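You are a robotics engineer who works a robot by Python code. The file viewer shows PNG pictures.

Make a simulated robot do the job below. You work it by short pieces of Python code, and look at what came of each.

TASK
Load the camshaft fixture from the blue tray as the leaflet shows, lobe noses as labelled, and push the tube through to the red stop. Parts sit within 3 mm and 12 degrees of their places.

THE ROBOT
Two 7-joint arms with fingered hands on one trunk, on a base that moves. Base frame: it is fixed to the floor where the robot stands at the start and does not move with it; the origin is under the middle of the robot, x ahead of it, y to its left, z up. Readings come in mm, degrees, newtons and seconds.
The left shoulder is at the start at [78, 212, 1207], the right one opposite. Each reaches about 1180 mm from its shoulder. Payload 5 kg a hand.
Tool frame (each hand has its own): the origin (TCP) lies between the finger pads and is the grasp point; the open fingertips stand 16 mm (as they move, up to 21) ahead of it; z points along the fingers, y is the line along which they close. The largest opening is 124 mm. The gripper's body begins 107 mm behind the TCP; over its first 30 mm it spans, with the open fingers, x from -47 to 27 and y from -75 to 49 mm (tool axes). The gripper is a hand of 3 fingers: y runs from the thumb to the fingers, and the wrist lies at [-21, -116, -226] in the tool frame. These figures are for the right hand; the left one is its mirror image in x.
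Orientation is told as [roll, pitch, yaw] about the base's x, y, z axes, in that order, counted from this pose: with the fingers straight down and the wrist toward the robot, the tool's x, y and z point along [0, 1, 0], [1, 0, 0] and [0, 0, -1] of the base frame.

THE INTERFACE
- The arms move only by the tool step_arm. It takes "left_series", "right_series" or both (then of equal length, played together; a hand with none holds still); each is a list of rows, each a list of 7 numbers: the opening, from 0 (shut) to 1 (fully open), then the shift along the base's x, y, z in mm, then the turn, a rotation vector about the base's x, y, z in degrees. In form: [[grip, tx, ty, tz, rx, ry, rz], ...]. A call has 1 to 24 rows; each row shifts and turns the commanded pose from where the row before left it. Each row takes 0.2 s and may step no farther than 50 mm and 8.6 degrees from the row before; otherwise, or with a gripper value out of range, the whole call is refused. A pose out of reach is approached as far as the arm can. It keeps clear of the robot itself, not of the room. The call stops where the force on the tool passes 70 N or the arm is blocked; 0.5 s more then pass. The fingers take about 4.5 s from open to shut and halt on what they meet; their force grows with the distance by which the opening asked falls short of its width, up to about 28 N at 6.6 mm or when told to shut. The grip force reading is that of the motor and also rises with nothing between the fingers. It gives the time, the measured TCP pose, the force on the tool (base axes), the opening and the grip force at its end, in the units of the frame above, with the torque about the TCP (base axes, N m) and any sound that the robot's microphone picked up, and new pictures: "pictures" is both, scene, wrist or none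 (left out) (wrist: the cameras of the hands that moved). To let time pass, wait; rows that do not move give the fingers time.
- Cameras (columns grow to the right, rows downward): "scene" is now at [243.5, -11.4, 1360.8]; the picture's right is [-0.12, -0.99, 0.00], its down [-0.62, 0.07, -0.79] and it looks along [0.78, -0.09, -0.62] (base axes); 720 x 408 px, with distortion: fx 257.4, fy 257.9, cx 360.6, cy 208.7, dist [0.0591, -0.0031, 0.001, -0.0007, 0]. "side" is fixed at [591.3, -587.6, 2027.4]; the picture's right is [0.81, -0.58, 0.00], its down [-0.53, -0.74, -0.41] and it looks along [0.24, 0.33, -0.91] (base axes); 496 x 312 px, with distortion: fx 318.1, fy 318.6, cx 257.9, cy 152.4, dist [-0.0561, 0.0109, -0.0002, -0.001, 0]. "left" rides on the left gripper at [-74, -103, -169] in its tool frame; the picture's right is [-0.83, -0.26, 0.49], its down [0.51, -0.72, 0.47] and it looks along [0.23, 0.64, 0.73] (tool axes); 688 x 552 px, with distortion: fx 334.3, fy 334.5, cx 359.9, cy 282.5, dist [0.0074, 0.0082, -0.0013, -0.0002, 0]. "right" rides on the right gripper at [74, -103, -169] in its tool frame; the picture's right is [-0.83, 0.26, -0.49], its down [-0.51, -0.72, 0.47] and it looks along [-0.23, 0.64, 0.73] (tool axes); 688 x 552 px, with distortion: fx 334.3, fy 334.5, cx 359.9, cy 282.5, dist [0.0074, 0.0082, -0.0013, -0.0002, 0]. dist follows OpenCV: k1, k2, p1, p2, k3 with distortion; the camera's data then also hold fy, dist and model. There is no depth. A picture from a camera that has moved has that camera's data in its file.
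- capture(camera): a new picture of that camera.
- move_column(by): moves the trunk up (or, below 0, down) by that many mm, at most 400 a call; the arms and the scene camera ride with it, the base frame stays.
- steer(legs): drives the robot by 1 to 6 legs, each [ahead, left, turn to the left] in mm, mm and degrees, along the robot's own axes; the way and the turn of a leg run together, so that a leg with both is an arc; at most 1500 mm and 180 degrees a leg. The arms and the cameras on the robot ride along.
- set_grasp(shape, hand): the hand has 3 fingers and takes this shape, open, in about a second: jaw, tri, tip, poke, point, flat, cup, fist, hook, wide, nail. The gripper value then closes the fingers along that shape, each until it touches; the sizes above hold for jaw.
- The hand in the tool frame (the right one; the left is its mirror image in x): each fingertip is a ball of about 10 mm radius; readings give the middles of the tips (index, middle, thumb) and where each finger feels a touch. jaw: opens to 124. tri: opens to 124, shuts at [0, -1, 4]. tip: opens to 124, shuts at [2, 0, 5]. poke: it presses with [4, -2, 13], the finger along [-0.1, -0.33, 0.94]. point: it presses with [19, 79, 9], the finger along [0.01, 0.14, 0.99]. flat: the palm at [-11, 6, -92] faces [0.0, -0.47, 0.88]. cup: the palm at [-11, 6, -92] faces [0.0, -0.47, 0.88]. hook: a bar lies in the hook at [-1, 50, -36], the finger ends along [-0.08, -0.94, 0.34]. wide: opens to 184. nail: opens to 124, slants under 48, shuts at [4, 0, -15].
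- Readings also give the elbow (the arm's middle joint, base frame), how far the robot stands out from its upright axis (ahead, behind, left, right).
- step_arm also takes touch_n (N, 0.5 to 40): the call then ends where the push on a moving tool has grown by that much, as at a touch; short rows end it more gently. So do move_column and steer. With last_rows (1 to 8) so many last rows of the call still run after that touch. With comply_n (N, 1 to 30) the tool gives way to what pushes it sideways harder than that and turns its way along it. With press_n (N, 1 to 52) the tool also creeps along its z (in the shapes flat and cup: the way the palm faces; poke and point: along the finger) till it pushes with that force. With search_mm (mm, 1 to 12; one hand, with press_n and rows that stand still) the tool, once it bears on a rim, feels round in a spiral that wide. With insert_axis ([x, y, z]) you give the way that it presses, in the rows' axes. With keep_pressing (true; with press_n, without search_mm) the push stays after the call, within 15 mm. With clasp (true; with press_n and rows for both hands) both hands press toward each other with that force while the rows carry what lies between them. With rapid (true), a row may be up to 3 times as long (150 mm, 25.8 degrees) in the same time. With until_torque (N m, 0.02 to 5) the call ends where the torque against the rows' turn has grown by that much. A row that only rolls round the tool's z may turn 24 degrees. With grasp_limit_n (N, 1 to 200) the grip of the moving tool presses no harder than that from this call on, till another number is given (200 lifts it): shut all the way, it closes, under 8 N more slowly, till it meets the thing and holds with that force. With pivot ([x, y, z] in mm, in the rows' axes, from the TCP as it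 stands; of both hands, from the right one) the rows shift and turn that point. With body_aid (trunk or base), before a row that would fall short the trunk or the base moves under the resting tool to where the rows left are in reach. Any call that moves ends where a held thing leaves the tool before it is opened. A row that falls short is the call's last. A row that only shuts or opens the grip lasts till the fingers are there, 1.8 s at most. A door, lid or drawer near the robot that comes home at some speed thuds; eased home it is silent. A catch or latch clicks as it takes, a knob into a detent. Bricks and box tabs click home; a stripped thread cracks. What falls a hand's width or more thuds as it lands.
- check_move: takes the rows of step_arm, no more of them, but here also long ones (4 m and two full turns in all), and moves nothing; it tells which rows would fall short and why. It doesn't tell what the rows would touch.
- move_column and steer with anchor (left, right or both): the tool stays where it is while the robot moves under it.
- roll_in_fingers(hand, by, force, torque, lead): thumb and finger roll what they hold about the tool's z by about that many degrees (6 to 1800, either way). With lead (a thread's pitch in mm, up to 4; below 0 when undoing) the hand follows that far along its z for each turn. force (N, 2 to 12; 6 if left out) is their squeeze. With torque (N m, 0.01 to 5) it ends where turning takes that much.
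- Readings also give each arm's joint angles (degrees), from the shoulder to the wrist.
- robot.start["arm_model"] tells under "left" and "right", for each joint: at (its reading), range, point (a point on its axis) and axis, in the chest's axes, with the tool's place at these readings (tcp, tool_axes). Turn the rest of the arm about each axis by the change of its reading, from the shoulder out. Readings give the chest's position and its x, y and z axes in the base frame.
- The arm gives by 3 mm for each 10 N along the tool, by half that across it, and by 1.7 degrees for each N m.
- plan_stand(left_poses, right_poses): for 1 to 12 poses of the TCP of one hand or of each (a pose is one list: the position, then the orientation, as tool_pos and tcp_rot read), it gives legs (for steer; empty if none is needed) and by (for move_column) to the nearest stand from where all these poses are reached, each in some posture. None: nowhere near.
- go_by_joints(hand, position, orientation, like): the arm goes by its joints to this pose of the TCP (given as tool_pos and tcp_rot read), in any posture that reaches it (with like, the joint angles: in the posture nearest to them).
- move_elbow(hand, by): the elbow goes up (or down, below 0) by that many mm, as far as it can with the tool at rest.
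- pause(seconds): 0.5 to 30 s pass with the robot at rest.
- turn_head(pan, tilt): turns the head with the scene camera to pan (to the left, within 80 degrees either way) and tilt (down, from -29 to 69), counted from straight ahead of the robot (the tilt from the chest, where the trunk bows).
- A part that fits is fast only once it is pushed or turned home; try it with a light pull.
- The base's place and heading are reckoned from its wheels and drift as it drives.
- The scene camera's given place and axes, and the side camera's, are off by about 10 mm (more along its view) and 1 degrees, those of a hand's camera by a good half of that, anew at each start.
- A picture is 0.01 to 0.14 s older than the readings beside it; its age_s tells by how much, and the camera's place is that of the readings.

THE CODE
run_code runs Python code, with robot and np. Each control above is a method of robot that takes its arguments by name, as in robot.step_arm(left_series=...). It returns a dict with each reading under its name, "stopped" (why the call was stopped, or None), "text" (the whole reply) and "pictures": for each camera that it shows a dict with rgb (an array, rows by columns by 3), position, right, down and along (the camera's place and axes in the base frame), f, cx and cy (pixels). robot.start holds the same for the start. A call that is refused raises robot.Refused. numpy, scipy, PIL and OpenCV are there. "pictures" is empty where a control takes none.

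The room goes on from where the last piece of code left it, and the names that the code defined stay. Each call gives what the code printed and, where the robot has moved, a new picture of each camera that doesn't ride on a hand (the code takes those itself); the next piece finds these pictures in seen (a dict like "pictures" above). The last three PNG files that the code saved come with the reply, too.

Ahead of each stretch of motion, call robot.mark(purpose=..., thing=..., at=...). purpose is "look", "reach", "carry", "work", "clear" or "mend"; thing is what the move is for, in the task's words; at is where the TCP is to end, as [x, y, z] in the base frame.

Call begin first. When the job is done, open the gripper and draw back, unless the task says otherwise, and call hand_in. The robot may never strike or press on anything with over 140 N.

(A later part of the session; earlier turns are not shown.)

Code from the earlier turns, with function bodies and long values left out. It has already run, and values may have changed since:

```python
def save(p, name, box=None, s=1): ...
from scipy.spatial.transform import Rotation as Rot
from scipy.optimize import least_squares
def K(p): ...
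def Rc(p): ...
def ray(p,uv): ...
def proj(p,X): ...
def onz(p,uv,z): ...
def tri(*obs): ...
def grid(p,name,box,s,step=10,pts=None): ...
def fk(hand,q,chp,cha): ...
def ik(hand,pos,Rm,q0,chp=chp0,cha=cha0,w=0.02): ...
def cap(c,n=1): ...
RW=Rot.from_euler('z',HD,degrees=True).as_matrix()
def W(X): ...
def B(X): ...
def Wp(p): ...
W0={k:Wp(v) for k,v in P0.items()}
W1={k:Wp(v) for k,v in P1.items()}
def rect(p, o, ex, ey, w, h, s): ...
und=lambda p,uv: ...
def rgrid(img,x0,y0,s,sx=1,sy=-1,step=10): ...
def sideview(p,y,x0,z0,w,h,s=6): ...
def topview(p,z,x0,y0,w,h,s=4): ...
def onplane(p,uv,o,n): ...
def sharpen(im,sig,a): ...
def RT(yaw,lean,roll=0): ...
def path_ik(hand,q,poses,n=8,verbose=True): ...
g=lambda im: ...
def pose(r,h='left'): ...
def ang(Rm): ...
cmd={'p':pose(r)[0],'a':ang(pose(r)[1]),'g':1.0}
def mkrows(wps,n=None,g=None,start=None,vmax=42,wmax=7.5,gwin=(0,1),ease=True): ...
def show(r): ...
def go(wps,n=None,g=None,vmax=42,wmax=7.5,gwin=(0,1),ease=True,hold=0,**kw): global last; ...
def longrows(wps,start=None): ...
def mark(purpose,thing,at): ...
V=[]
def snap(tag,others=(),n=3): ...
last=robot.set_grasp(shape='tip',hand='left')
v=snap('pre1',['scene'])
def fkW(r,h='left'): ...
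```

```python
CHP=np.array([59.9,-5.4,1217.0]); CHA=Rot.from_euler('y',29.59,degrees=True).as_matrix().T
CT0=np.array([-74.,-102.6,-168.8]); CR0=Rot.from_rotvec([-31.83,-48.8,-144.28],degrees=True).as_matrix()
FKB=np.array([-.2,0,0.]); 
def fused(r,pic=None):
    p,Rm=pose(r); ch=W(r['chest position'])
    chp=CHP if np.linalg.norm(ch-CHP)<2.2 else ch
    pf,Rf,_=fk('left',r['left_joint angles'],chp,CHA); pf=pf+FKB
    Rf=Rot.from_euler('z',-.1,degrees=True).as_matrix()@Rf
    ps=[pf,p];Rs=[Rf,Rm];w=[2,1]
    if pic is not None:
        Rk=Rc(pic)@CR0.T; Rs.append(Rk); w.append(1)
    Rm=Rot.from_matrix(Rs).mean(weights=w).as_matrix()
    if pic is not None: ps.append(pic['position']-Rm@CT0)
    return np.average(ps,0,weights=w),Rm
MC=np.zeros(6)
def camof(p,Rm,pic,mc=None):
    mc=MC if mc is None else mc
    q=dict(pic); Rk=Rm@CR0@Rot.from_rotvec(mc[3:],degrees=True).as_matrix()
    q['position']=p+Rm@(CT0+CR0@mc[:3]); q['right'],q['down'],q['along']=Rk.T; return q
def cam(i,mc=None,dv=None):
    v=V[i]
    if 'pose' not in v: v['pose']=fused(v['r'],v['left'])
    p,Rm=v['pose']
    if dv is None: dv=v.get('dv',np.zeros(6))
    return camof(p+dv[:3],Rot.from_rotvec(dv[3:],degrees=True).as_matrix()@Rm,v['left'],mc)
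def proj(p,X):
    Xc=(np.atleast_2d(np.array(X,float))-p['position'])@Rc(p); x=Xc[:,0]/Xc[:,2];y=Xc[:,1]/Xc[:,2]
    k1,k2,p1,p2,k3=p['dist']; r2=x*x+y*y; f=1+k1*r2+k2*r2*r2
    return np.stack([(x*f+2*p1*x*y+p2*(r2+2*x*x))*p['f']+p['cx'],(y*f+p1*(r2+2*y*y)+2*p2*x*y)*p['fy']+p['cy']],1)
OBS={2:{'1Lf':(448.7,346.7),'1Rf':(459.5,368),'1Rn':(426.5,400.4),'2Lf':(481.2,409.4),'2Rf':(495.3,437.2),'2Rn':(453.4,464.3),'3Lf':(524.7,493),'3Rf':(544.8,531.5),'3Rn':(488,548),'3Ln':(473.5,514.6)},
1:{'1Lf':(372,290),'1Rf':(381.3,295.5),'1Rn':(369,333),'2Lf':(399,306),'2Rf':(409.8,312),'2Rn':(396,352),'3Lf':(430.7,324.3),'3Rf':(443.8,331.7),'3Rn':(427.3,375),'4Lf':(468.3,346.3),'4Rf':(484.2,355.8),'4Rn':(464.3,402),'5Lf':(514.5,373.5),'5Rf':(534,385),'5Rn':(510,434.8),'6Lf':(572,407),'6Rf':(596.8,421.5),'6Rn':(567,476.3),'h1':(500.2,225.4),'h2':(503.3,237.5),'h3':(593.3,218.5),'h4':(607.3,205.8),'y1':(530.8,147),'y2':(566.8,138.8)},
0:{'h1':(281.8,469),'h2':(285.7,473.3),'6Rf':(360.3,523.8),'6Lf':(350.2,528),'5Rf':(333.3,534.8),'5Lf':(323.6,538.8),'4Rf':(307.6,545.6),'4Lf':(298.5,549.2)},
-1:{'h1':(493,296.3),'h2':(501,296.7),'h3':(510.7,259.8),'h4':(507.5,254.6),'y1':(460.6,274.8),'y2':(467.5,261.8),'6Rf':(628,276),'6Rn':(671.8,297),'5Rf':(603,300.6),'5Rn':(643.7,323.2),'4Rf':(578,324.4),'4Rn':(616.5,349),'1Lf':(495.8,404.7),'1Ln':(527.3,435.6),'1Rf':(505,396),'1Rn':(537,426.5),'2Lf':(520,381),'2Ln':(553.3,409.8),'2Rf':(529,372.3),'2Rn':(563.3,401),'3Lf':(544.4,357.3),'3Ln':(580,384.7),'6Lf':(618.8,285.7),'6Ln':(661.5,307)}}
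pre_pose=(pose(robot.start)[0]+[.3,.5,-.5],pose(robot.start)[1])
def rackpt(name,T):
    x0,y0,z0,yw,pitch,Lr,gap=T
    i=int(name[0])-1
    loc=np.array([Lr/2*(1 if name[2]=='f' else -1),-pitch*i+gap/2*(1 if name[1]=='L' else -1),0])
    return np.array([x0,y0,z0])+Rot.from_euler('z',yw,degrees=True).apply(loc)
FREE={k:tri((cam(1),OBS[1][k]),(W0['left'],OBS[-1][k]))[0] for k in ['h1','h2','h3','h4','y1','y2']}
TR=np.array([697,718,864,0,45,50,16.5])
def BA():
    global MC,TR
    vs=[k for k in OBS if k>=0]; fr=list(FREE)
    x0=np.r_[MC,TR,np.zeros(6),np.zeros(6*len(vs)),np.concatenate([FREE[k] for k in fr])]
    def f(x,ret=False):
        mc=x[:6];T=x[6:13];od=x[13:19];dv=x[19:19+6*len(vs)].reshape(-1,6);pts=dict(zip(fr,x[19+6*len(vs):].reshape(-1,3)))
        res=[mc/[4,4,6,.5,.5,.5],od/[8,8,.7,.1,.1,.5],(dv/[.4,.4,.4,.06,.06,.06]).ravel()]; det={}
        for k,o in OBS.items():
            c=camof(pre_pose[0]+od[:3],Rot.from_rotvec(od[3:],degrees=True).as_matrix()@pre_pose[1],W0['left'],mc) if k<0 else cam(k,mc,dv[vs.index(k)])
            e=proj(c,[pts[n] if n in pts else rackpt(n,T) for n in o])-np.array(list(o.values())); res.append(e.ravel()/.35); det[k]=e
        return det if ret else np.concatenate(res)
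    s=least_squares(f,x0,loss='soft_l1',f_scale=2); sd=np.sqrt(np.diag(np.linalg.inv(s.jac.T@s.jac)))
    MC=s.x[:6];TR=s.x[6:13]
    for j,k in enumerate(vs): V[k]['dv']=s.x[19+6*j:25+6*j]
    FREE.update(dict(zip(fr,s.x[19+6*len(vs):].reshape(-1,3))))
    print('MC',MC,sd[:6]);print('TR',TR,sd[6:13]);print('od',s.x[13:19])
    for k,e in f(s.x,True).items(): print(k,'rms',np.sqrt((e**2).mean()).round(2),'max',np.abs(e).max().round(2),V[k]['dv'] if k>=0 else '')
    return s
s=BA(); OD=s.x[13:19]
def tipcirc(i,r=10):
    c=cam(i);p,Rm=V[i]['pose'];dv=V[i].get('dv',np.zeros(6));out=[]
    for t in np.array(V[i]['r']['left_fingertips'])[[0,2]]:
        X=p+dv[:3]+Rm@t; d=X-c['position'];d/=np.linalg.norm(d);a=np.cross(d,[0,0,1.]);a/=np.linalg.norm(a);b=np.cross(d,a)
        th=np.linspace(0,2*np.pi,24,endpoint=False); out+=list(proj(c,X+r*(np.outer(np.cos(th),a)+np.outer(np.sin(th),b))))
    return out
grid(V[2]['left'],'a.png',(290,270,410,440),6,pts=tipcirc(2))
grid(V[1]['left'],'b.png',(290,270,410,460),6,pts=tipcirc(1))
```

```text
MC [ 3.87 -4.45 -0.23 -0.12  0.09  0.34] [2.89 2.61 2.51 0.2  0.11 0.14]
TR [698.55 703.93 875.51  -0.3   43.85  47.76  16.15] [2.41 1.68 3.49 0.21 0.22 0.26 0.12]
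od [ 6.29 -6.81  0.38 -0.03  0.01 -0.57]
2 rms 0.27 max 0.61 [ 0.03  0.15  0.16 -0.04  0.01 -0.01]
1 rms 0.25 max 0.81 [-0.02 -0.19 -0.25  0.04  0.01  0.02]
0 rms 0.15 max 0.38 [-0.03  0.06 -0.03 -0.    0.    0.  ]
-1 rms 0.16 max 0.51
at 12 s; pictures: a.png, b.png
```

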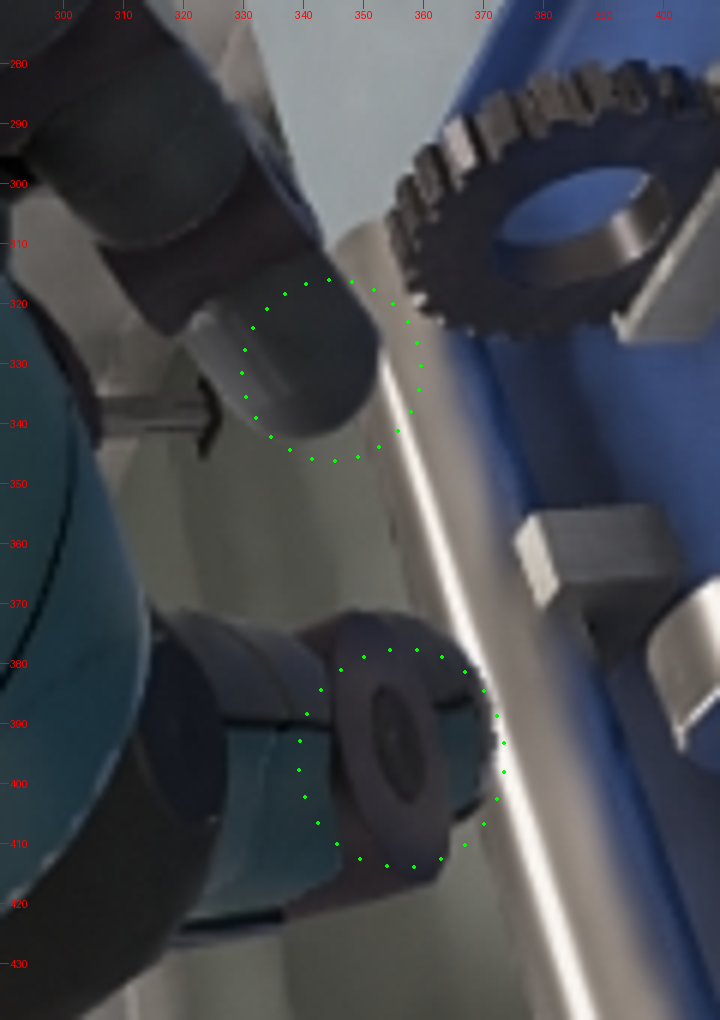

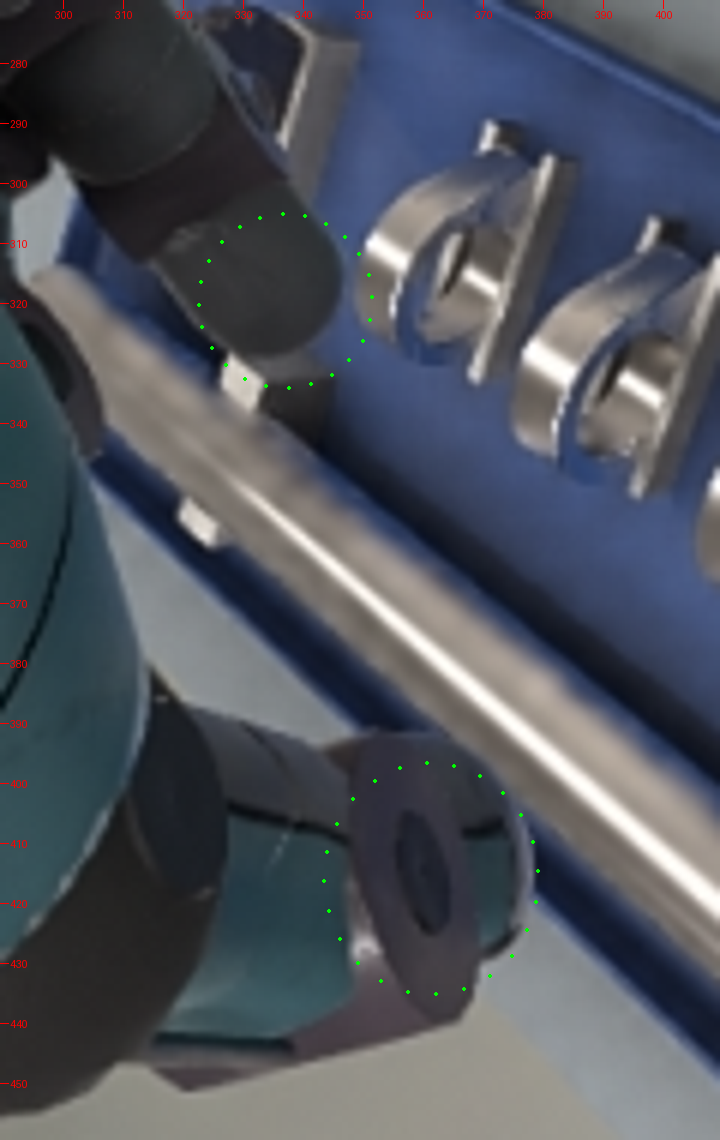

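```python
grid(W0['left'],'a.png',(400,90,688,310),4.5)
grid(W0['right'],'b.png',(30,40,300,215),5)
grid(V[0]['left'],'c.png',(310,270,480,440),6)
```

```text
at 12 s; pictures: a.png, b.png, c.png
```

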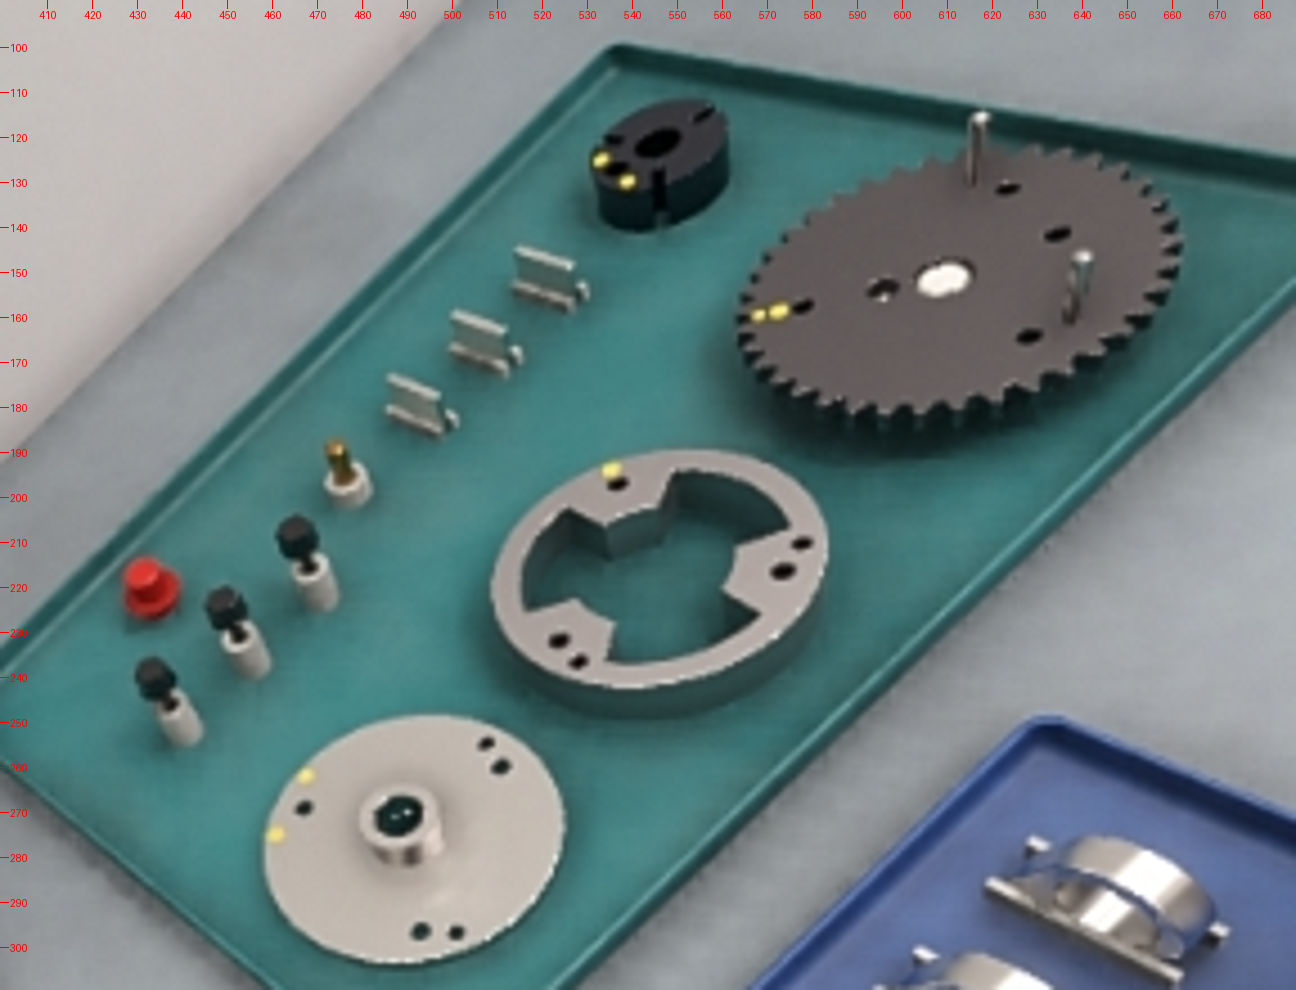

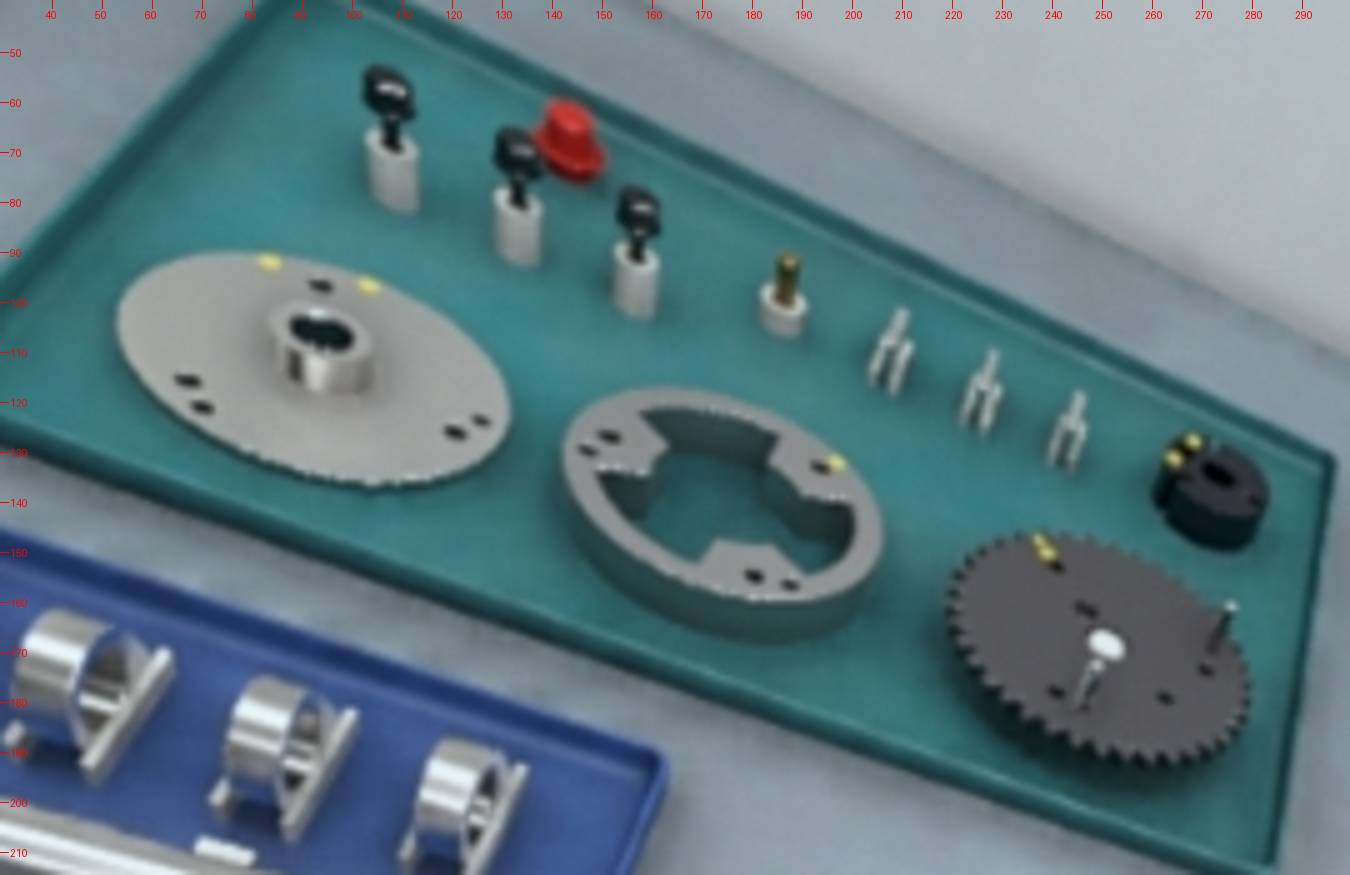

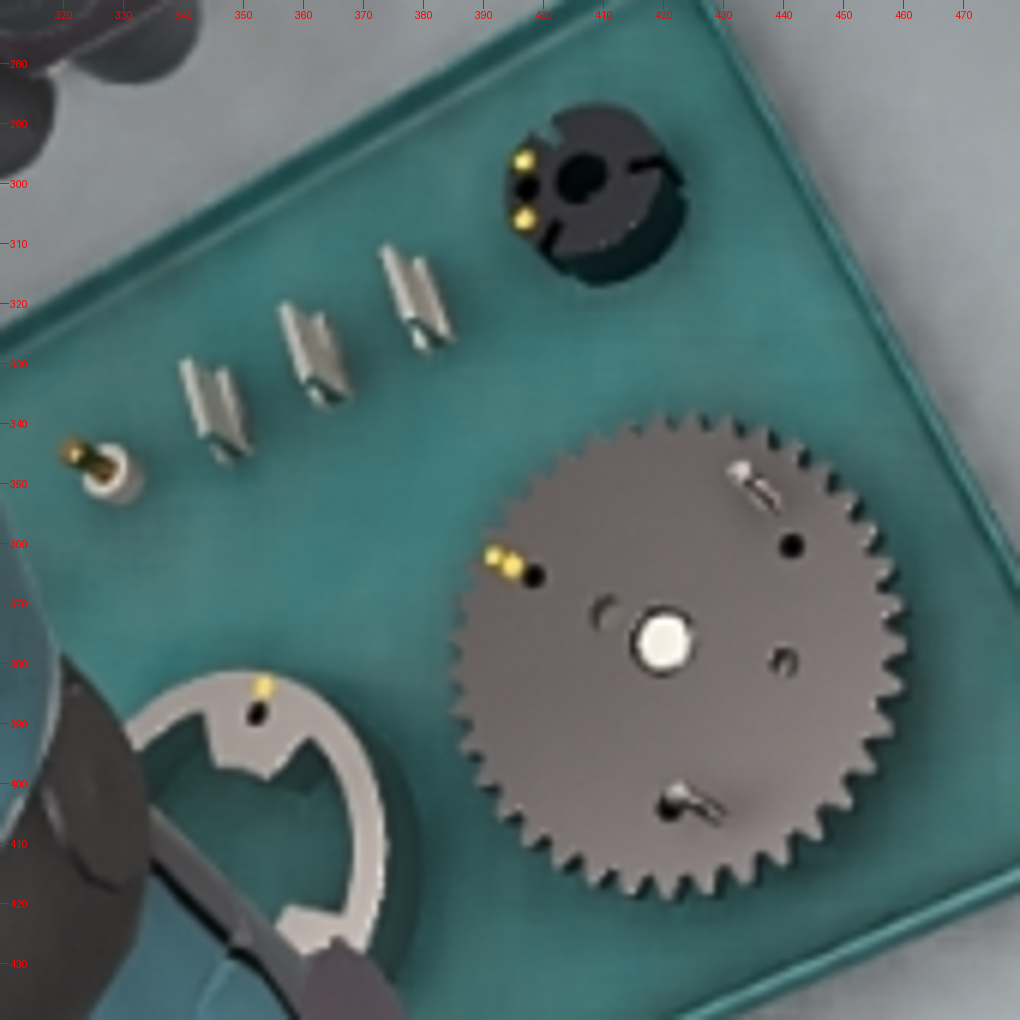

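```python
OBS['L0']=OBS.pop(-1)
OBS['L0'].update({'ra':(533.1,125),'rb':(539,129.8),'sc':(609.2,151.5),'s1':(623.4,131.3),'s2':(578,157.5),'ry':(535.4,194),'k1':(523.8,231.8),'k2':(528,236.6),'pin':(617.5,115.5)})
OBS[0].update({'ra':(396.8,296.2),'rb':(396.9,305.9),'sc':(420,376.5),'s1':(441.4,360.4),'s2':(398.3,365.5),'ry':(353.5,383.9),'pin':(432.5,347.6),'leaf tl':(517.3,144.5),'leaf bl':(623.5,374)})
OBS[1].update({'k1':(675.8,215.1),'k2':(658.6,230.9)})
OBS['R0']={'y1':(83.4,92),'y2':(103.3,96.6),'h1':(67,115.7),'h2':(70,121),'h3':(120.7,126),'h4':(125.8,123.6),'k1':(151.5,127),'k2':(147.2,129.7),'ry':(196.7,132),'ra':(268.2,127.7),'rb':(264.2,131),'sc':(250.8,168.3),'s1':(270.6,173.4),'s2':(240.7,152.8),'pin':(275.7,160.7),'6Rf':(133.7,192.6),'6Rn':(123,214.3),'5Rf':(99.8,181.6),'5Rn':(86.7,204.3),'4Rf':(62.8,169.3),'4Rn':(46.8,192.7),'snl':(382.3,307.7),'leaf tl':(411,103.5),'leaf bl':(346,247.5)}
OBS['S0']={'snl':(467.8,193.8),'sfl':(447.3,178.5),'snr':(540.3,172.2),'leaf tl':(409,94.5),'leaf bl':(423,183),'h1':(277.5,205.3),'h3':(296.2,196.8)}
OBS['D0']={'snl':(301.5,200.5),'sfl':(316.3,179.5),'snr':(379.8,255.4),'sfr':(393.3,231.5),'y1':(224.5,76),'y2':(230,77.5),'h3':(229.9,89.9),'h4':(232.1,88.9),'h1':(215,86),'h2':(214.9,87.9)}
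OBS['S1']={'snr':(467.3,266.8),'snl':(326.4,278.2),'btnl':(324.6,253),'btnr':(336.7,252.3),'btfl':(325.3,237.8),'btfr':(336,237.3),'bbnr':(337,267.6),'b2tnl':(456.5,243.4),'rtnr':(467,242.7),'b2bnl':(453,258.2),'leaf bl':(295.6,242.6),'leaf tr':(447.5,119.3),'leaf tl':(284.6,125.6),'6Rf':(124.7,266.5),'6Rn':(111,283.2)}
OBS['R1']={'snr':(259.8,422.3),'sfl':(68.3,245),'sfr':(289.2,357.9),'btnl':(4,264),'btnr':(29.3,275.8),'btfl':(43.7,235.3),'btfr':(66.8,247.5),'bbnr':(39,296.5),'b2tnl':(262.3,388.5),'rtnr':(278.5,394.5),'b2bnl':(252.7,395.8),'leaf bl':(21.5,202.5),'leaf tr':(406,189.5)}
FIX={'L0':W0['left'],'R0':W0['right'],'S0':W0['scene'],'D0':W0['side'],'R1':W1['right'],'S1':W1['scene']}
MCS={k:np.zeros(6) for k in 'LRSD'}; OD=np.zeros(3); DVS={}
TIPOBS=[(2,0,(339.3,329)),(1,0,(333.5,316)),(0,0,(331,272.3)),(0,1,(307.5,288.5))]
def fixcam(k,mc=None,od=None,dv=None,pic=None):
    mc=MCS[k[0]] if mc is None else mc; od=OD if od is None else od; dv=DVS.get(k,np.zeros(6)) if dv is None else dv
    p=FIX[k]; q=dict(pic or p); Rk=Rot.from_rotvec(dv[3:],degrees=True).as_matrix()@Rc(p); pos=p['position']+dv[:3]+Rk@mc[:3]; Rk=Rk@Rot.from_rotvec(mc[3:],degrees=True).as_matrix()
    if k[1]=='0':
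        Ro=Rot.from_euler('z',od[2],degrees=True).as_matrix(); pos=Ro@pos+[od[0],od[1],0]; Rk=Ro@Rk
    q['position']=pos; q['right'],q['down'],q['along']=Rk.T; return q
anycam=lambda k: fixcam(k) if isinstance(k,str) else cam(k)
israck=lambda n: n[0].isdigit()
EXTRA=lambda pts: np.array([pts['snl'][2]-pts['snr'][2],pts['sfl'][2]-pts['snr'][2],pts['sfr'][2]-pts['snr'][2],pts['btnl'][2]-pts['b2tnl'][2],pts['btfr'][2]-pts['rtnr'][2],pts['btnr'][2]-pts['btfl'][2],pts['h1'][2]-pts['h4'][2],pts['h2'][2]-pts['y2'][2]])/.5
def BA():
    global MC,TR,OD
    for k,o in OBS.items():
        for n in o:
            if not israck(n) and n not in FREE:
                ob=[(anycam(j),OBS[j][n]) for j in OBS if n in OBS[j]]
                FREE[n]=tri(*ob)[0] if len(ob)>1 else onz(*ob[0],880)
    vs=list(OBS); fr=list(FREE); nv=len(vs)
    x0=np.r_[np.concatenate([MCS[k] for k in 'LRSD']),TR,OD,np.concatenate([DVS.get(k,np.zeros(6)) for k in vs]),np.concatenate([FREE[k] for k in fr])]
    def un(x): return dict(zip('LRSD',x[:24].reshape(4,6))),x[24:31],x[31:34],x[34:34+6*nv].reshape(-1,6),dict(zip(fr,x[34+6*nv:].reshape(-1,3)))
    def f(x,ret=False):
        m,T,od,dv,pts=un(x)
        res=[m['L']/[3.5,3.5,6,.45,.45,.45],m['R']/[3.5,3.5,6,.45,.45,.45],m['S']/[7,7,12,.8,.8,.8],m['D']/[7,7,12,.8,.8,.8],od/[8,8,.5],(dv/[.45,.45,.45,.07,.07,.07]).ravel(),EXTRA(pts)]; det={}
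        for j,(k,o) in enumerate(OBS.items()):
            c=fixcam(k,m[k[0]],od,dv[j]) if isinstance(k,str) else cam(k,m['L'],dv[j])
            e=proj(c,[rackpt(n,T) if israck(n) else pts[n] for n in o])-np.array(list(o.values())); res.append(e.ravel()/.35); det[k]=e
        c=camof(np.zeros(3),np.eye(3),V[0]['left'],m['L'])
        e=np.array([proj(c,V[i]['r']['left_fingertips'][j])[0]-uv for i,j,uv in TIPOBS]); res.append(e.ravel()/3); det['tip']=e
        return det if ret else np.concatenate(res)
    s=least_squares(f,x0,loss='soft_l1',f_scale=2,max_nfev=25); sd=np.sqrt(np.diag(np.linalg.pinv(s.jac.T@s.jac)))
    m,TR,OD,dv,pts=un(s.x); MCS.update(m); MC=m['L']; FREE.update(pts)
    for j,k in enumerate(vs):
        DVS[k]=dv[j]
        if not isinstance(k,str): V[k]['dv']=dv[j]
    print('MC',MCS,sd[:6]);print('TR',TR,sd[24:31]);print('od',OD)
    for k,e in f(s.x,True).items(): print(k,'rms',np.sqrt((e**2).mean()).round(2),'max',np.abs(e).max().round(2),DVS.get(k,e.ravel()))
    return s
s=BA()
for k in ['snl','snr','sfl','sfr','btnl','btnr','btfl','btfr','bbnr','b2tnl','rtnr','b2bnl','leaf bl','leaf tl','leaf tr','h1']: print(k,FREE[k])
```

```text
MC {'L': array([ 8.49, -4.42,  4.21, -0.43, -0.03,  0.23]), 'R': array([-1.09, -2.09,  2.86, -0.23,  0.17,  0.3 ]), 'S': array([ 4.87, -1.05, 12.09,  0.37, -0.49, -0.02]), 'D': array([ 5.47,  5.14,  8.16, -0.5 ,  0.61, -0.34])} [1.07 0.99 1.29 0.14 0.1  0.12]
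TR [696.11 705.05 868.43   0.05  44.02  47.93  16.21] [1.09 0.88 1.46 0.16 0.13 0.17 0.1 ]
od [-1.4   0.86 -0.41]
2 rms 0.28 max 0.58 [ 0.53  0.24 -0.59 -0.03 -0.02 -0.  ]
1 rms 0.23 max 0.86 [-0.06  0.28 -0.15  0.07  0.    0.04]
0 rms 0.15 max 0.45 [-0.17  0.56 -0.17  0.06 -0.01  0.01]
L0 rms 0.16 max 0.6 [-0.34 -0.17  0.25 -0.04  0.06 -0.05]
R0 rms 0.29 max 1.16 [ 0.1   0.28  0.06  0.11 -0.02  0.03]
S0 rms 0.32 max 0.64 [ 0.17 -0.01 -0.06  0.05 -0.02 -0.02]
D0 rms 0.96 max 3.71 [ 0.02 -0.06 -0.11 -0.01 -0.    0.  ]
S1 rms 0.36 max 0.84 [-0.1  -0.12  0.03 -0.05  0.01  0.02]
R1 rms 1.49 max 7.28 [ 0.05 -0.34 -0.06 -0.11 -0.01 -0.04]
tip rms 2.18 max 4.03 [-1.11  1.25 -2.96  2.5  -0.76 -1.75 -4.03  0.48]
snl [630.86  15.68 861.63]
snr [ 628.58 -318.42  860.94]
sfl [738.07  11.22 861.3 ]
sfr [ 840.34 -368.41  622.1 ]
btnl [658.4   15.99 914.62]
btnr [657.17  -9.94 916.67]
btfl [706.08  14.94 916.66]
btfr [705.73 -10.34 915.59]
bbnr [658.3   -8.17 861.53]
b2tnl [ 654.22 -292.81  914.62]
rtnr [ 655.3  -316.07  915.5 ]
b2bnl [ 655.57 -293.38  863.28]
leaf bl [761.2   97.2  854.75]
leaf tl [ 912.33   97.35 1116.7 ]
leaf tr [ 906.48 -322.7  1119.66]
h1 [830.68 598.8  865.31]
at 12 s; pictures: none, as the robot has not moved
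```

```python
FREE['sfr']=onz(fixcam('R1'),OBS['R1']['sfr'],861)
s=BA()
for k in ['snl','snr','sfl','sfr','btnl','btnr','btfl','btfr','bbnr','b2tnl','rtnr','b2bnl','leaf bl','leaf tl','leaf tr','h1']: print(k,FREE[k])
ly=lambda i: TR[1]-TR[4]*(i-1)
ims=[sideview(cam(2),ly(1)-6,665,905,65,50,7),sideview(cam(1),ly(1)-6,665,905,65,50,7),sideview(cam(1),ly(2)-6,665,905,65,50,7),sideview(cam(1),ly(3)-6,665,905,65,50,7),sideview(cam(1),ly(4)-6,665,905,65,50,7),sideview(cam(1),ly(5)-6,665,905,65,50,7)]
save(np.vstack([np.hstack(ims[:3]),np.hstack(ims[3:])]),'a.png')
```

```text
MC {'L': array([ 6.95, -2.89,  0.8 , -0.09,  0.06,  0.3 ]), 'R': array([-0.68, -4.59, -1.91, -0.24,  0.26,  0.23]), 'S': array([ 2.38, -7.58, 10.41,  0.23, -0.28, -0.3 ]), 'D': array([ 3.05,  3.46,  8.26, -0.51,  0.67, -0.32])} [1.02 0.95 1.21 0.13 0.1  0.11]
TR [697.53 703.02 871.99  -0.28  43.96  47.81  16.2 ] [1.04 0.82 1.35 0.15 0.12 0.17 0.1 ]
od [-1.45  0.52 -0.57]
2 rms 0.27 max 0.58 [ 0.12  0.18  0.22 -0.05  0.   -0.01]
1 rms 0.24 max 0.8 [-0.1  -0.06 -0.18  0.06  0.01  0.01]
0 rms 0.13 max 0.29 [-0.14  0.04 -0.02 -0.   -0.02 -0.02]
L0 rms 0.14 max 0.51 [-0.   -0.19 -0.05 -0.03  0.03  0.  ]
R0 rms 0.25 max 1.37 [ 0.02  0.2  -0.02  0.02  0.01  0.03]
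S0 rms 0.17 max 0.4 [-0.02  0.01  0.04  0.01 -0.01 -0.02]
D0 rms 0.12 max 0.33 [ 0.   -0.01 -0.02 -0.01 -0.    0.  ]
S1 rms 0.29 max 0.74 [ 0.05 -0.02 -0.03 -0.01  0.    0.02]
R1 rms 0.12 max 0.45 [ 0.08 -0.15  0.05 -0.02 -0.02 -0.04]
tip rms 1.25 max 1.9 [ 0.99  0.21 -0.85  1.72  1.09 -1.66 -1.9   0.41]
snl [626.98  16.25 873.69]
snr [ 625.6  -314.99  873.7 ]
sfl [729.51  15.54 873.82]
sfr [ 727.66 -315.63  873.7 ]
btnl [655.67  15.29 924.87]
btnr [654.64 -10.12 926.42]
btfl [703.    14.51 926.39]
btfr [702.37 -10.76 925.98]
bbnr [655.66  -8.51 872.11]
b2tnl [ 651.69 -289.88  924.96]
rtnr [ 652.72 -312.84  925.99]
b2bnl [ 652.52 -290.25  875.58]
leaf bl [758.57  97.13 863.08]
leaf tl [ 907.13   97.56 1123.32]
leaf tr [ 908.   -321.17 1123.67]
h1 [831.14 596.07 869.38]
at 12 s; pictures: a.png
```

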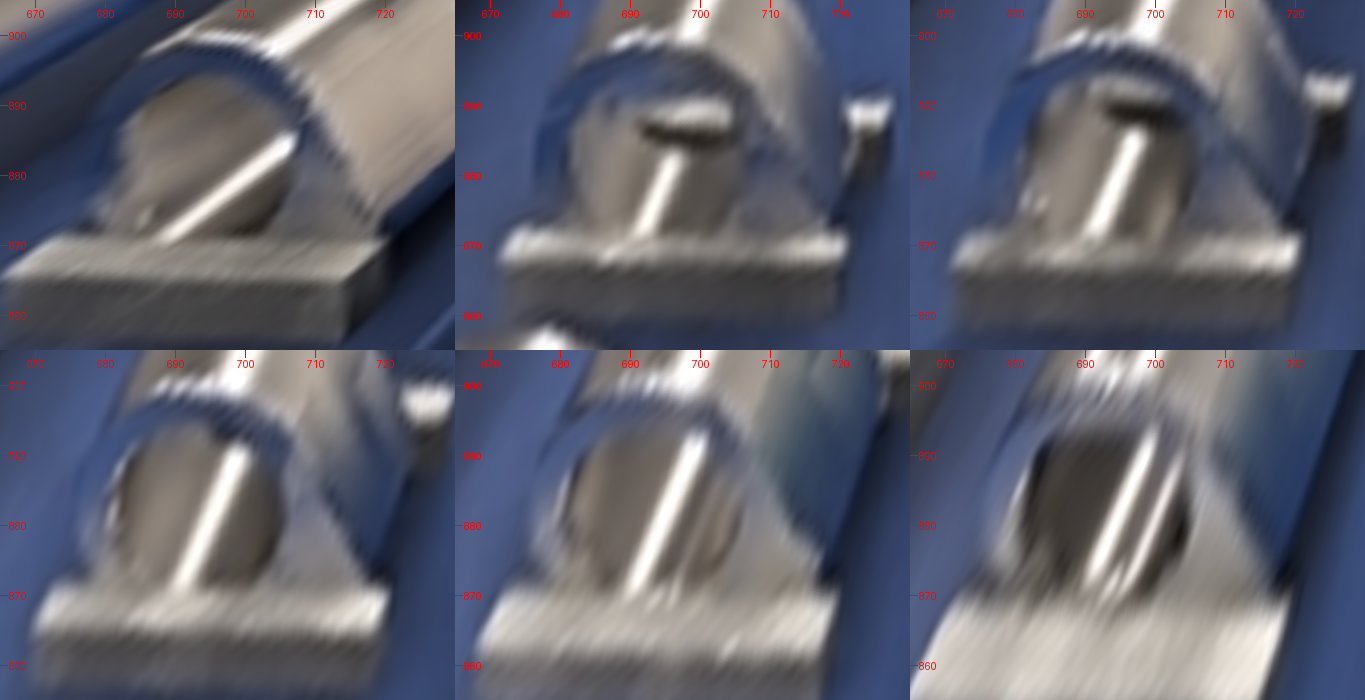

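```python
def gframe(tips):
    a,b=np.array(tips[0],float),np.array(tips[-1],float); d=(a-b)/np.linalg.norm(a-b)
    ax=np.cross([0,1,0],d); A=Rot.from_rotvec(ax/np.linalg.norm(ax)*np.arcsin(np.linalg.norm(ax))).as_matrix()
    return (a+b)/2,A
TIP12=[[-3.3,15,5.9],[.3,-16.5,3.4]]
def tcp_for(X,yaw,lean,tips=None,roll=0):
    m,A=gframe(tips or TIP12); Rm=RT(yaw,lean,roll)@A.T
    return np.array(X,float)-Rm@m, ang(Rm)
def lobe_profile(R=17,rn=6,d=22,n=60):
    al=np.arcsin((R-rn)/d); t0=np.pi/2-al
    a=np.linspace(t0,2*np.pi-t0,n//2); b=np.linspace(-t0,t0,n//10)
    A=R*np.c_[np.cos(a),np.sin(a)]; Bn=rn*np.c_[np.cos(b),np.sin(b)]+[d,0]
    s=np.linspace(0,1,n//6)[1:-1,None]
    return np.vstack([A,A[-1]+(Bn[0]-A[-1])*s,Bn,Bn[-1]+(A[0]-Bn[-1])*s])
def lobe_pts(c,Rl,faces=(-6,6),bore=12.3):
    pr=lobe_profile(); t=np.linspace(0,2*np.pi,32,endpoint=False); pr=np.vstack([pr,bore*np.c_[np.cos(t),np.sin(t)]])
    return np.vstack([np.c_[pr[:,0],np.full(len(pr),y),pr[:,1]] for y in faces])@Rl.T+c
RN=lambda th,yaw=0: Rot.from_euler('yz',[-th,yaw],degrees=True).as_matrix()
pin=np.array([709.7,ly(1),883.6]); back=np.array([np.sin(np.radians(30)),0,np.cos(np.radians(30))])
tp=tcp_for(pin+24*back,89.7,40); print(tp)
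print(robot.check_move(left_series=longrows([tp,tcp_for(pin,89.7,40)]))['text'])
go([tp],g=20/124,vmax=14,wmax=3)
v=snap('near1'); c=cam(len(V)-1); print(v['pose'][0],ang(v['pose'][1]))
pts=np.vstack([proj(c,lobe_pts([694,ly(i),882],RN(-30))) for i in (1,2,3)]+[proj(c,[rackpt(f'{i}{s_}{e}',TR) for i in (1,2,3) for s_ in 'LR' for e in 'fn'])])
grid(v['left'],'a.png',(300,300,500,552),4.5,pts=pts);grid(v['left'],'b.png',(300,300,500,552),4.5)
```

```text
(array([723.52, 703.23, 908.97]), array([92.41, 40.08,  5.9 ]))
every row is in reach
left fingertips at the last pose, as now bent (base frame): [[775.0, 252.0, 887.0], [813.0, 230.0, 941.0], [790.0, 209.0, 884.0]]
t 13.2 stop None | p [721.84 701.62 910.3 ] a [92.72 40.14  5.75] | cmd [723.52 703.23 908.97] [92.41 40.08  5.9 ] | F [-0.31 -0.32  0.7 ] T [ 0.01 -0.   -0.01] open 20.1 gf 0.0
   tips [[-1.8, 19.0, 4.8], [12.3, -4.2, -57.2], [-0.2, -19.7, 2.6]] q [113.2, 47.8, -96.5, 48.6, 48.0, -115.5, 75.0] elbow [ 419.  541. 1164.] chest z 1217.3
    left joints allow a turn about the tool's z of : [120.0, -30.0]
view 3 near1
[722.19 702.2  910.61] [92.66 40.14  5.81]
at 13 s; pictures: scene, side, a.png, b.png
```

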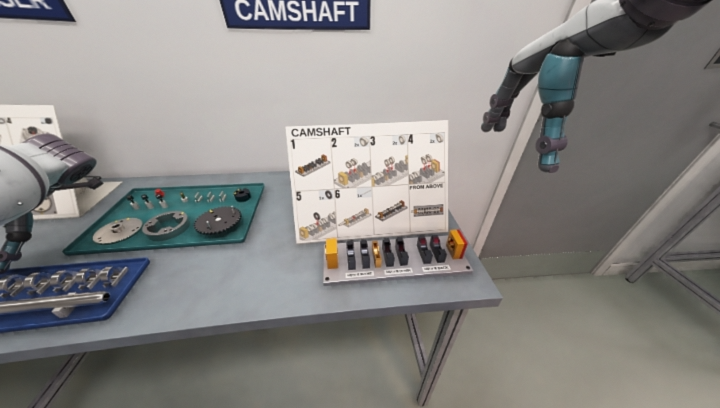

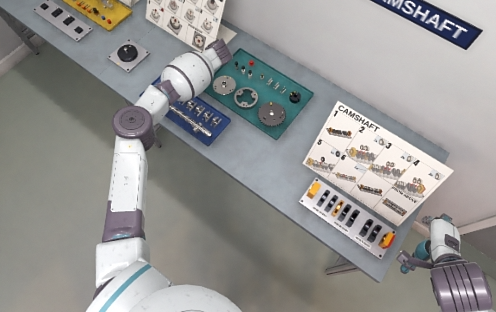

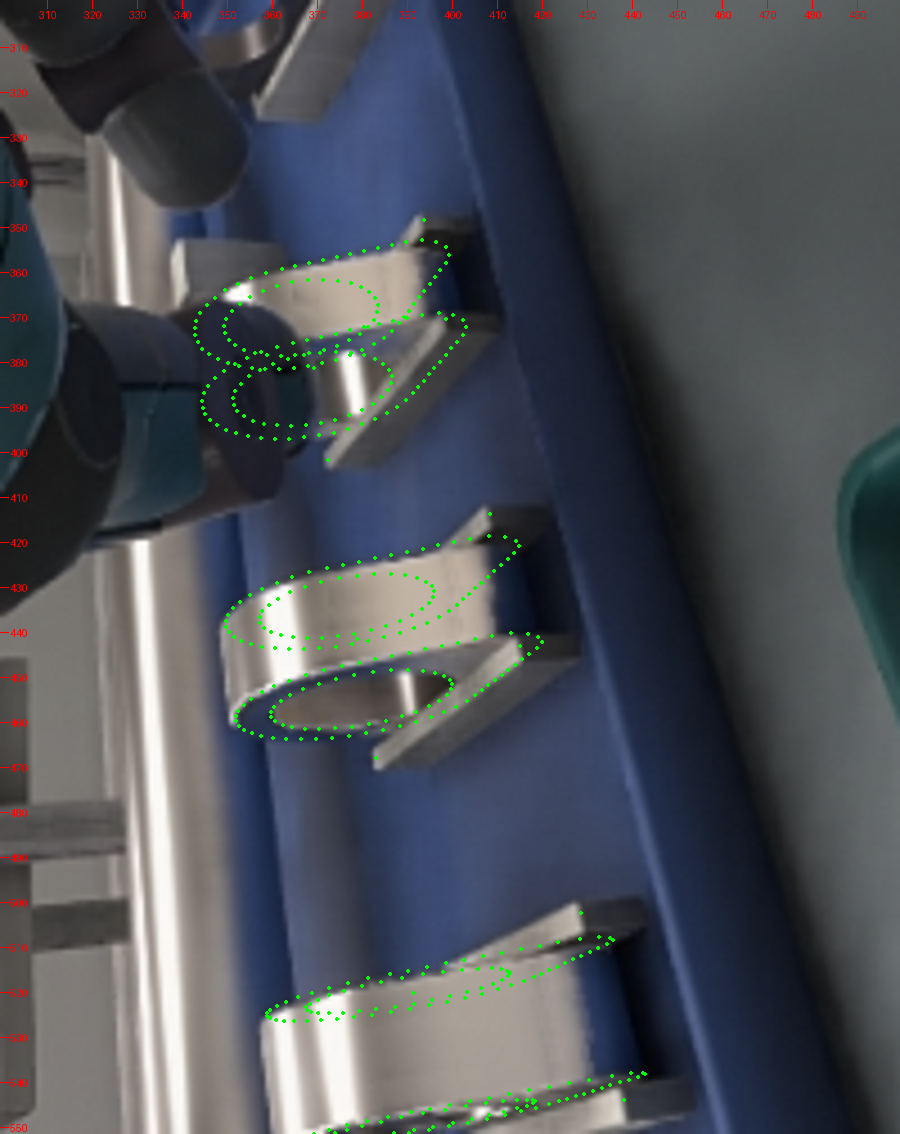

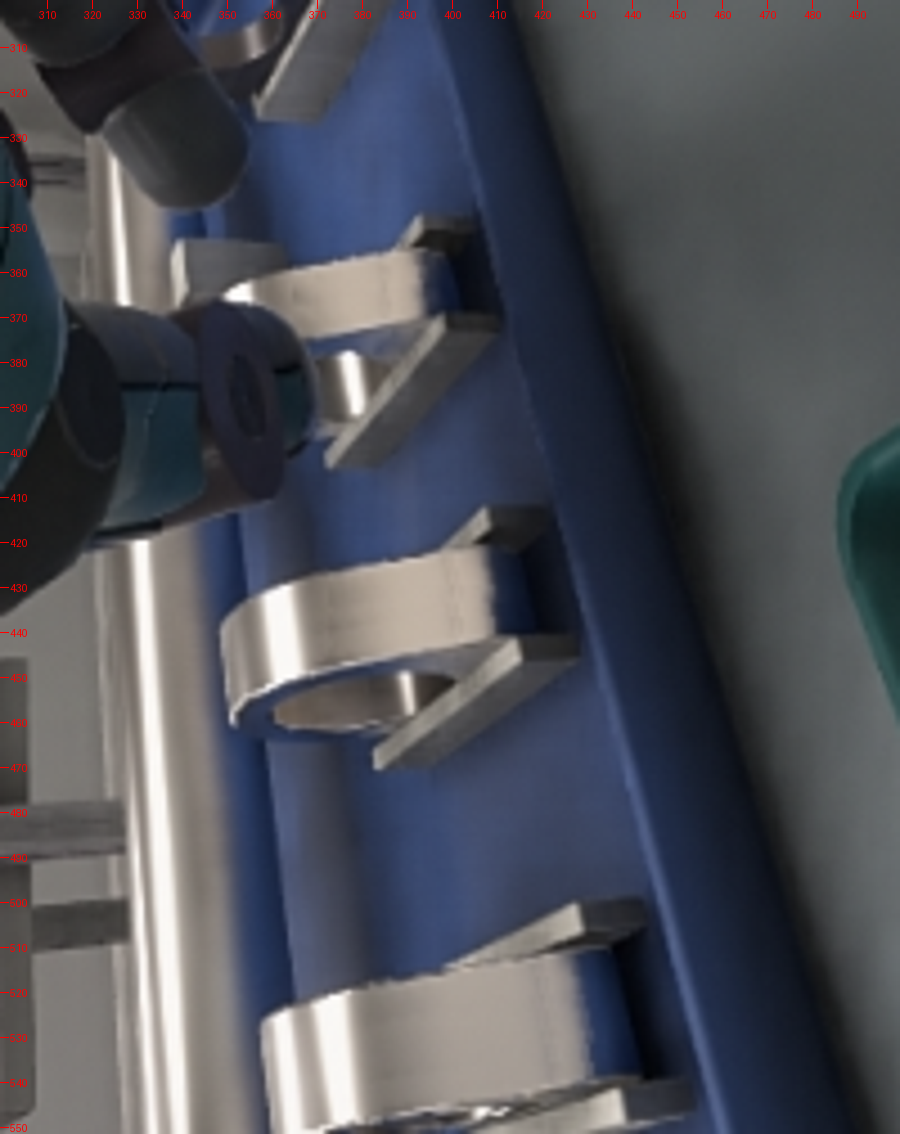

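```python
TIP12=[[-2.5,15,5.2],[0,-16,3.2]]
def now(): return fused(last)
def corr():
    p,Rm=V[-1]['pose'] if V[-1]['r'] is last and 'pose' in V[-1] else fused(last)
    return cmd['p']-p, cmd['a']-ang(Rm)
dp,da=corr(); print(dp,da)
p,a=tcp_for(pin,89.7,40)
go([(p+dp,a+da)],vmax=8,touch_n=4)
if not last['stopped']:
    last=robot.step_arm(left_series=[[0,0,0,0,0,0,0]],grasp_limit_n=12); cmd['g']=0; show(last)
v=snap('grip1'); c=cam(len(V)-1); print(v['pose'][0],ang(v['pose'][1]),p,a)
pts=np.vstack([proj(c,lobe_pts([694,ly(i),882],RN(-31))) for i in (1,2)])
grid(v['left'],'a.png',(290,300,420,480),6,pts=pts);grid(v['left'],'b.png',(290,300,420,480),6)
```

```text
[ 1.33  1.03 -1.63] [-0.25 -0.05  0.09]
t 14.8 stop None | p [711.1  702.87 888.  ] a [91.3  39.99  4.47] | cmd [712.77 704.18 886.02] [90.96 39.98  4.9 ] | F [-0.47 -0.16  0.1 ] T [ 0.05  0.   -0.02] open 18.9 gf 0.0
   tips [[-2.9, 19.3, 6.6], [12.3, -4.2, -57.2], [0.6, -21.5, 2.7]] q [111.2, 49.6, -95.2, 51.1, 49.1, -114.1, 75.2] elbow [ 412.  550. 1157.] chest z 1217.3
    left joints allow a turn about the tool's z of : [130.0, -30.0]
t 16.1 stop None | p [711.36 702.68 888.1 ] a [91.43 39.89  4.29] | cmd [712.77 704.18 886.02] [90.96 39.98  4.9 ] | F [ 0.07 -0.44  0.5 ] T [0.01 0.03 0.02] open 4.5 gf 12.1
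   tips [[-2.8, 11.0, 6.2], [13.7, -4.7, -63.6], [0.2, -14.9, 3.0]] q [111.3, 49.6, -95.2, 51.1, 49.1, -114.1, 75.3] elbow [ 412.  550. 1157.] chest z 1217.3
    left_mean force : [0.26, 0.04, 0.05]
    left_touch : [[-2.5, 4.7, 5.8], None, [-0.4, -7.5, 3.7]]
    right_mean force : [0.2, 0.19, -0.05]
    left joints allow a turn about the tool's z of : [130.0, -30.0]
view 4 grip1
[712.02 703.03 887.7 ] [91.28 39.93  4.46] [711.44 703.15 887.65] [91.21 40.03  4.81]
at 16 s; pictures: scene, side, a.png, b.png
```

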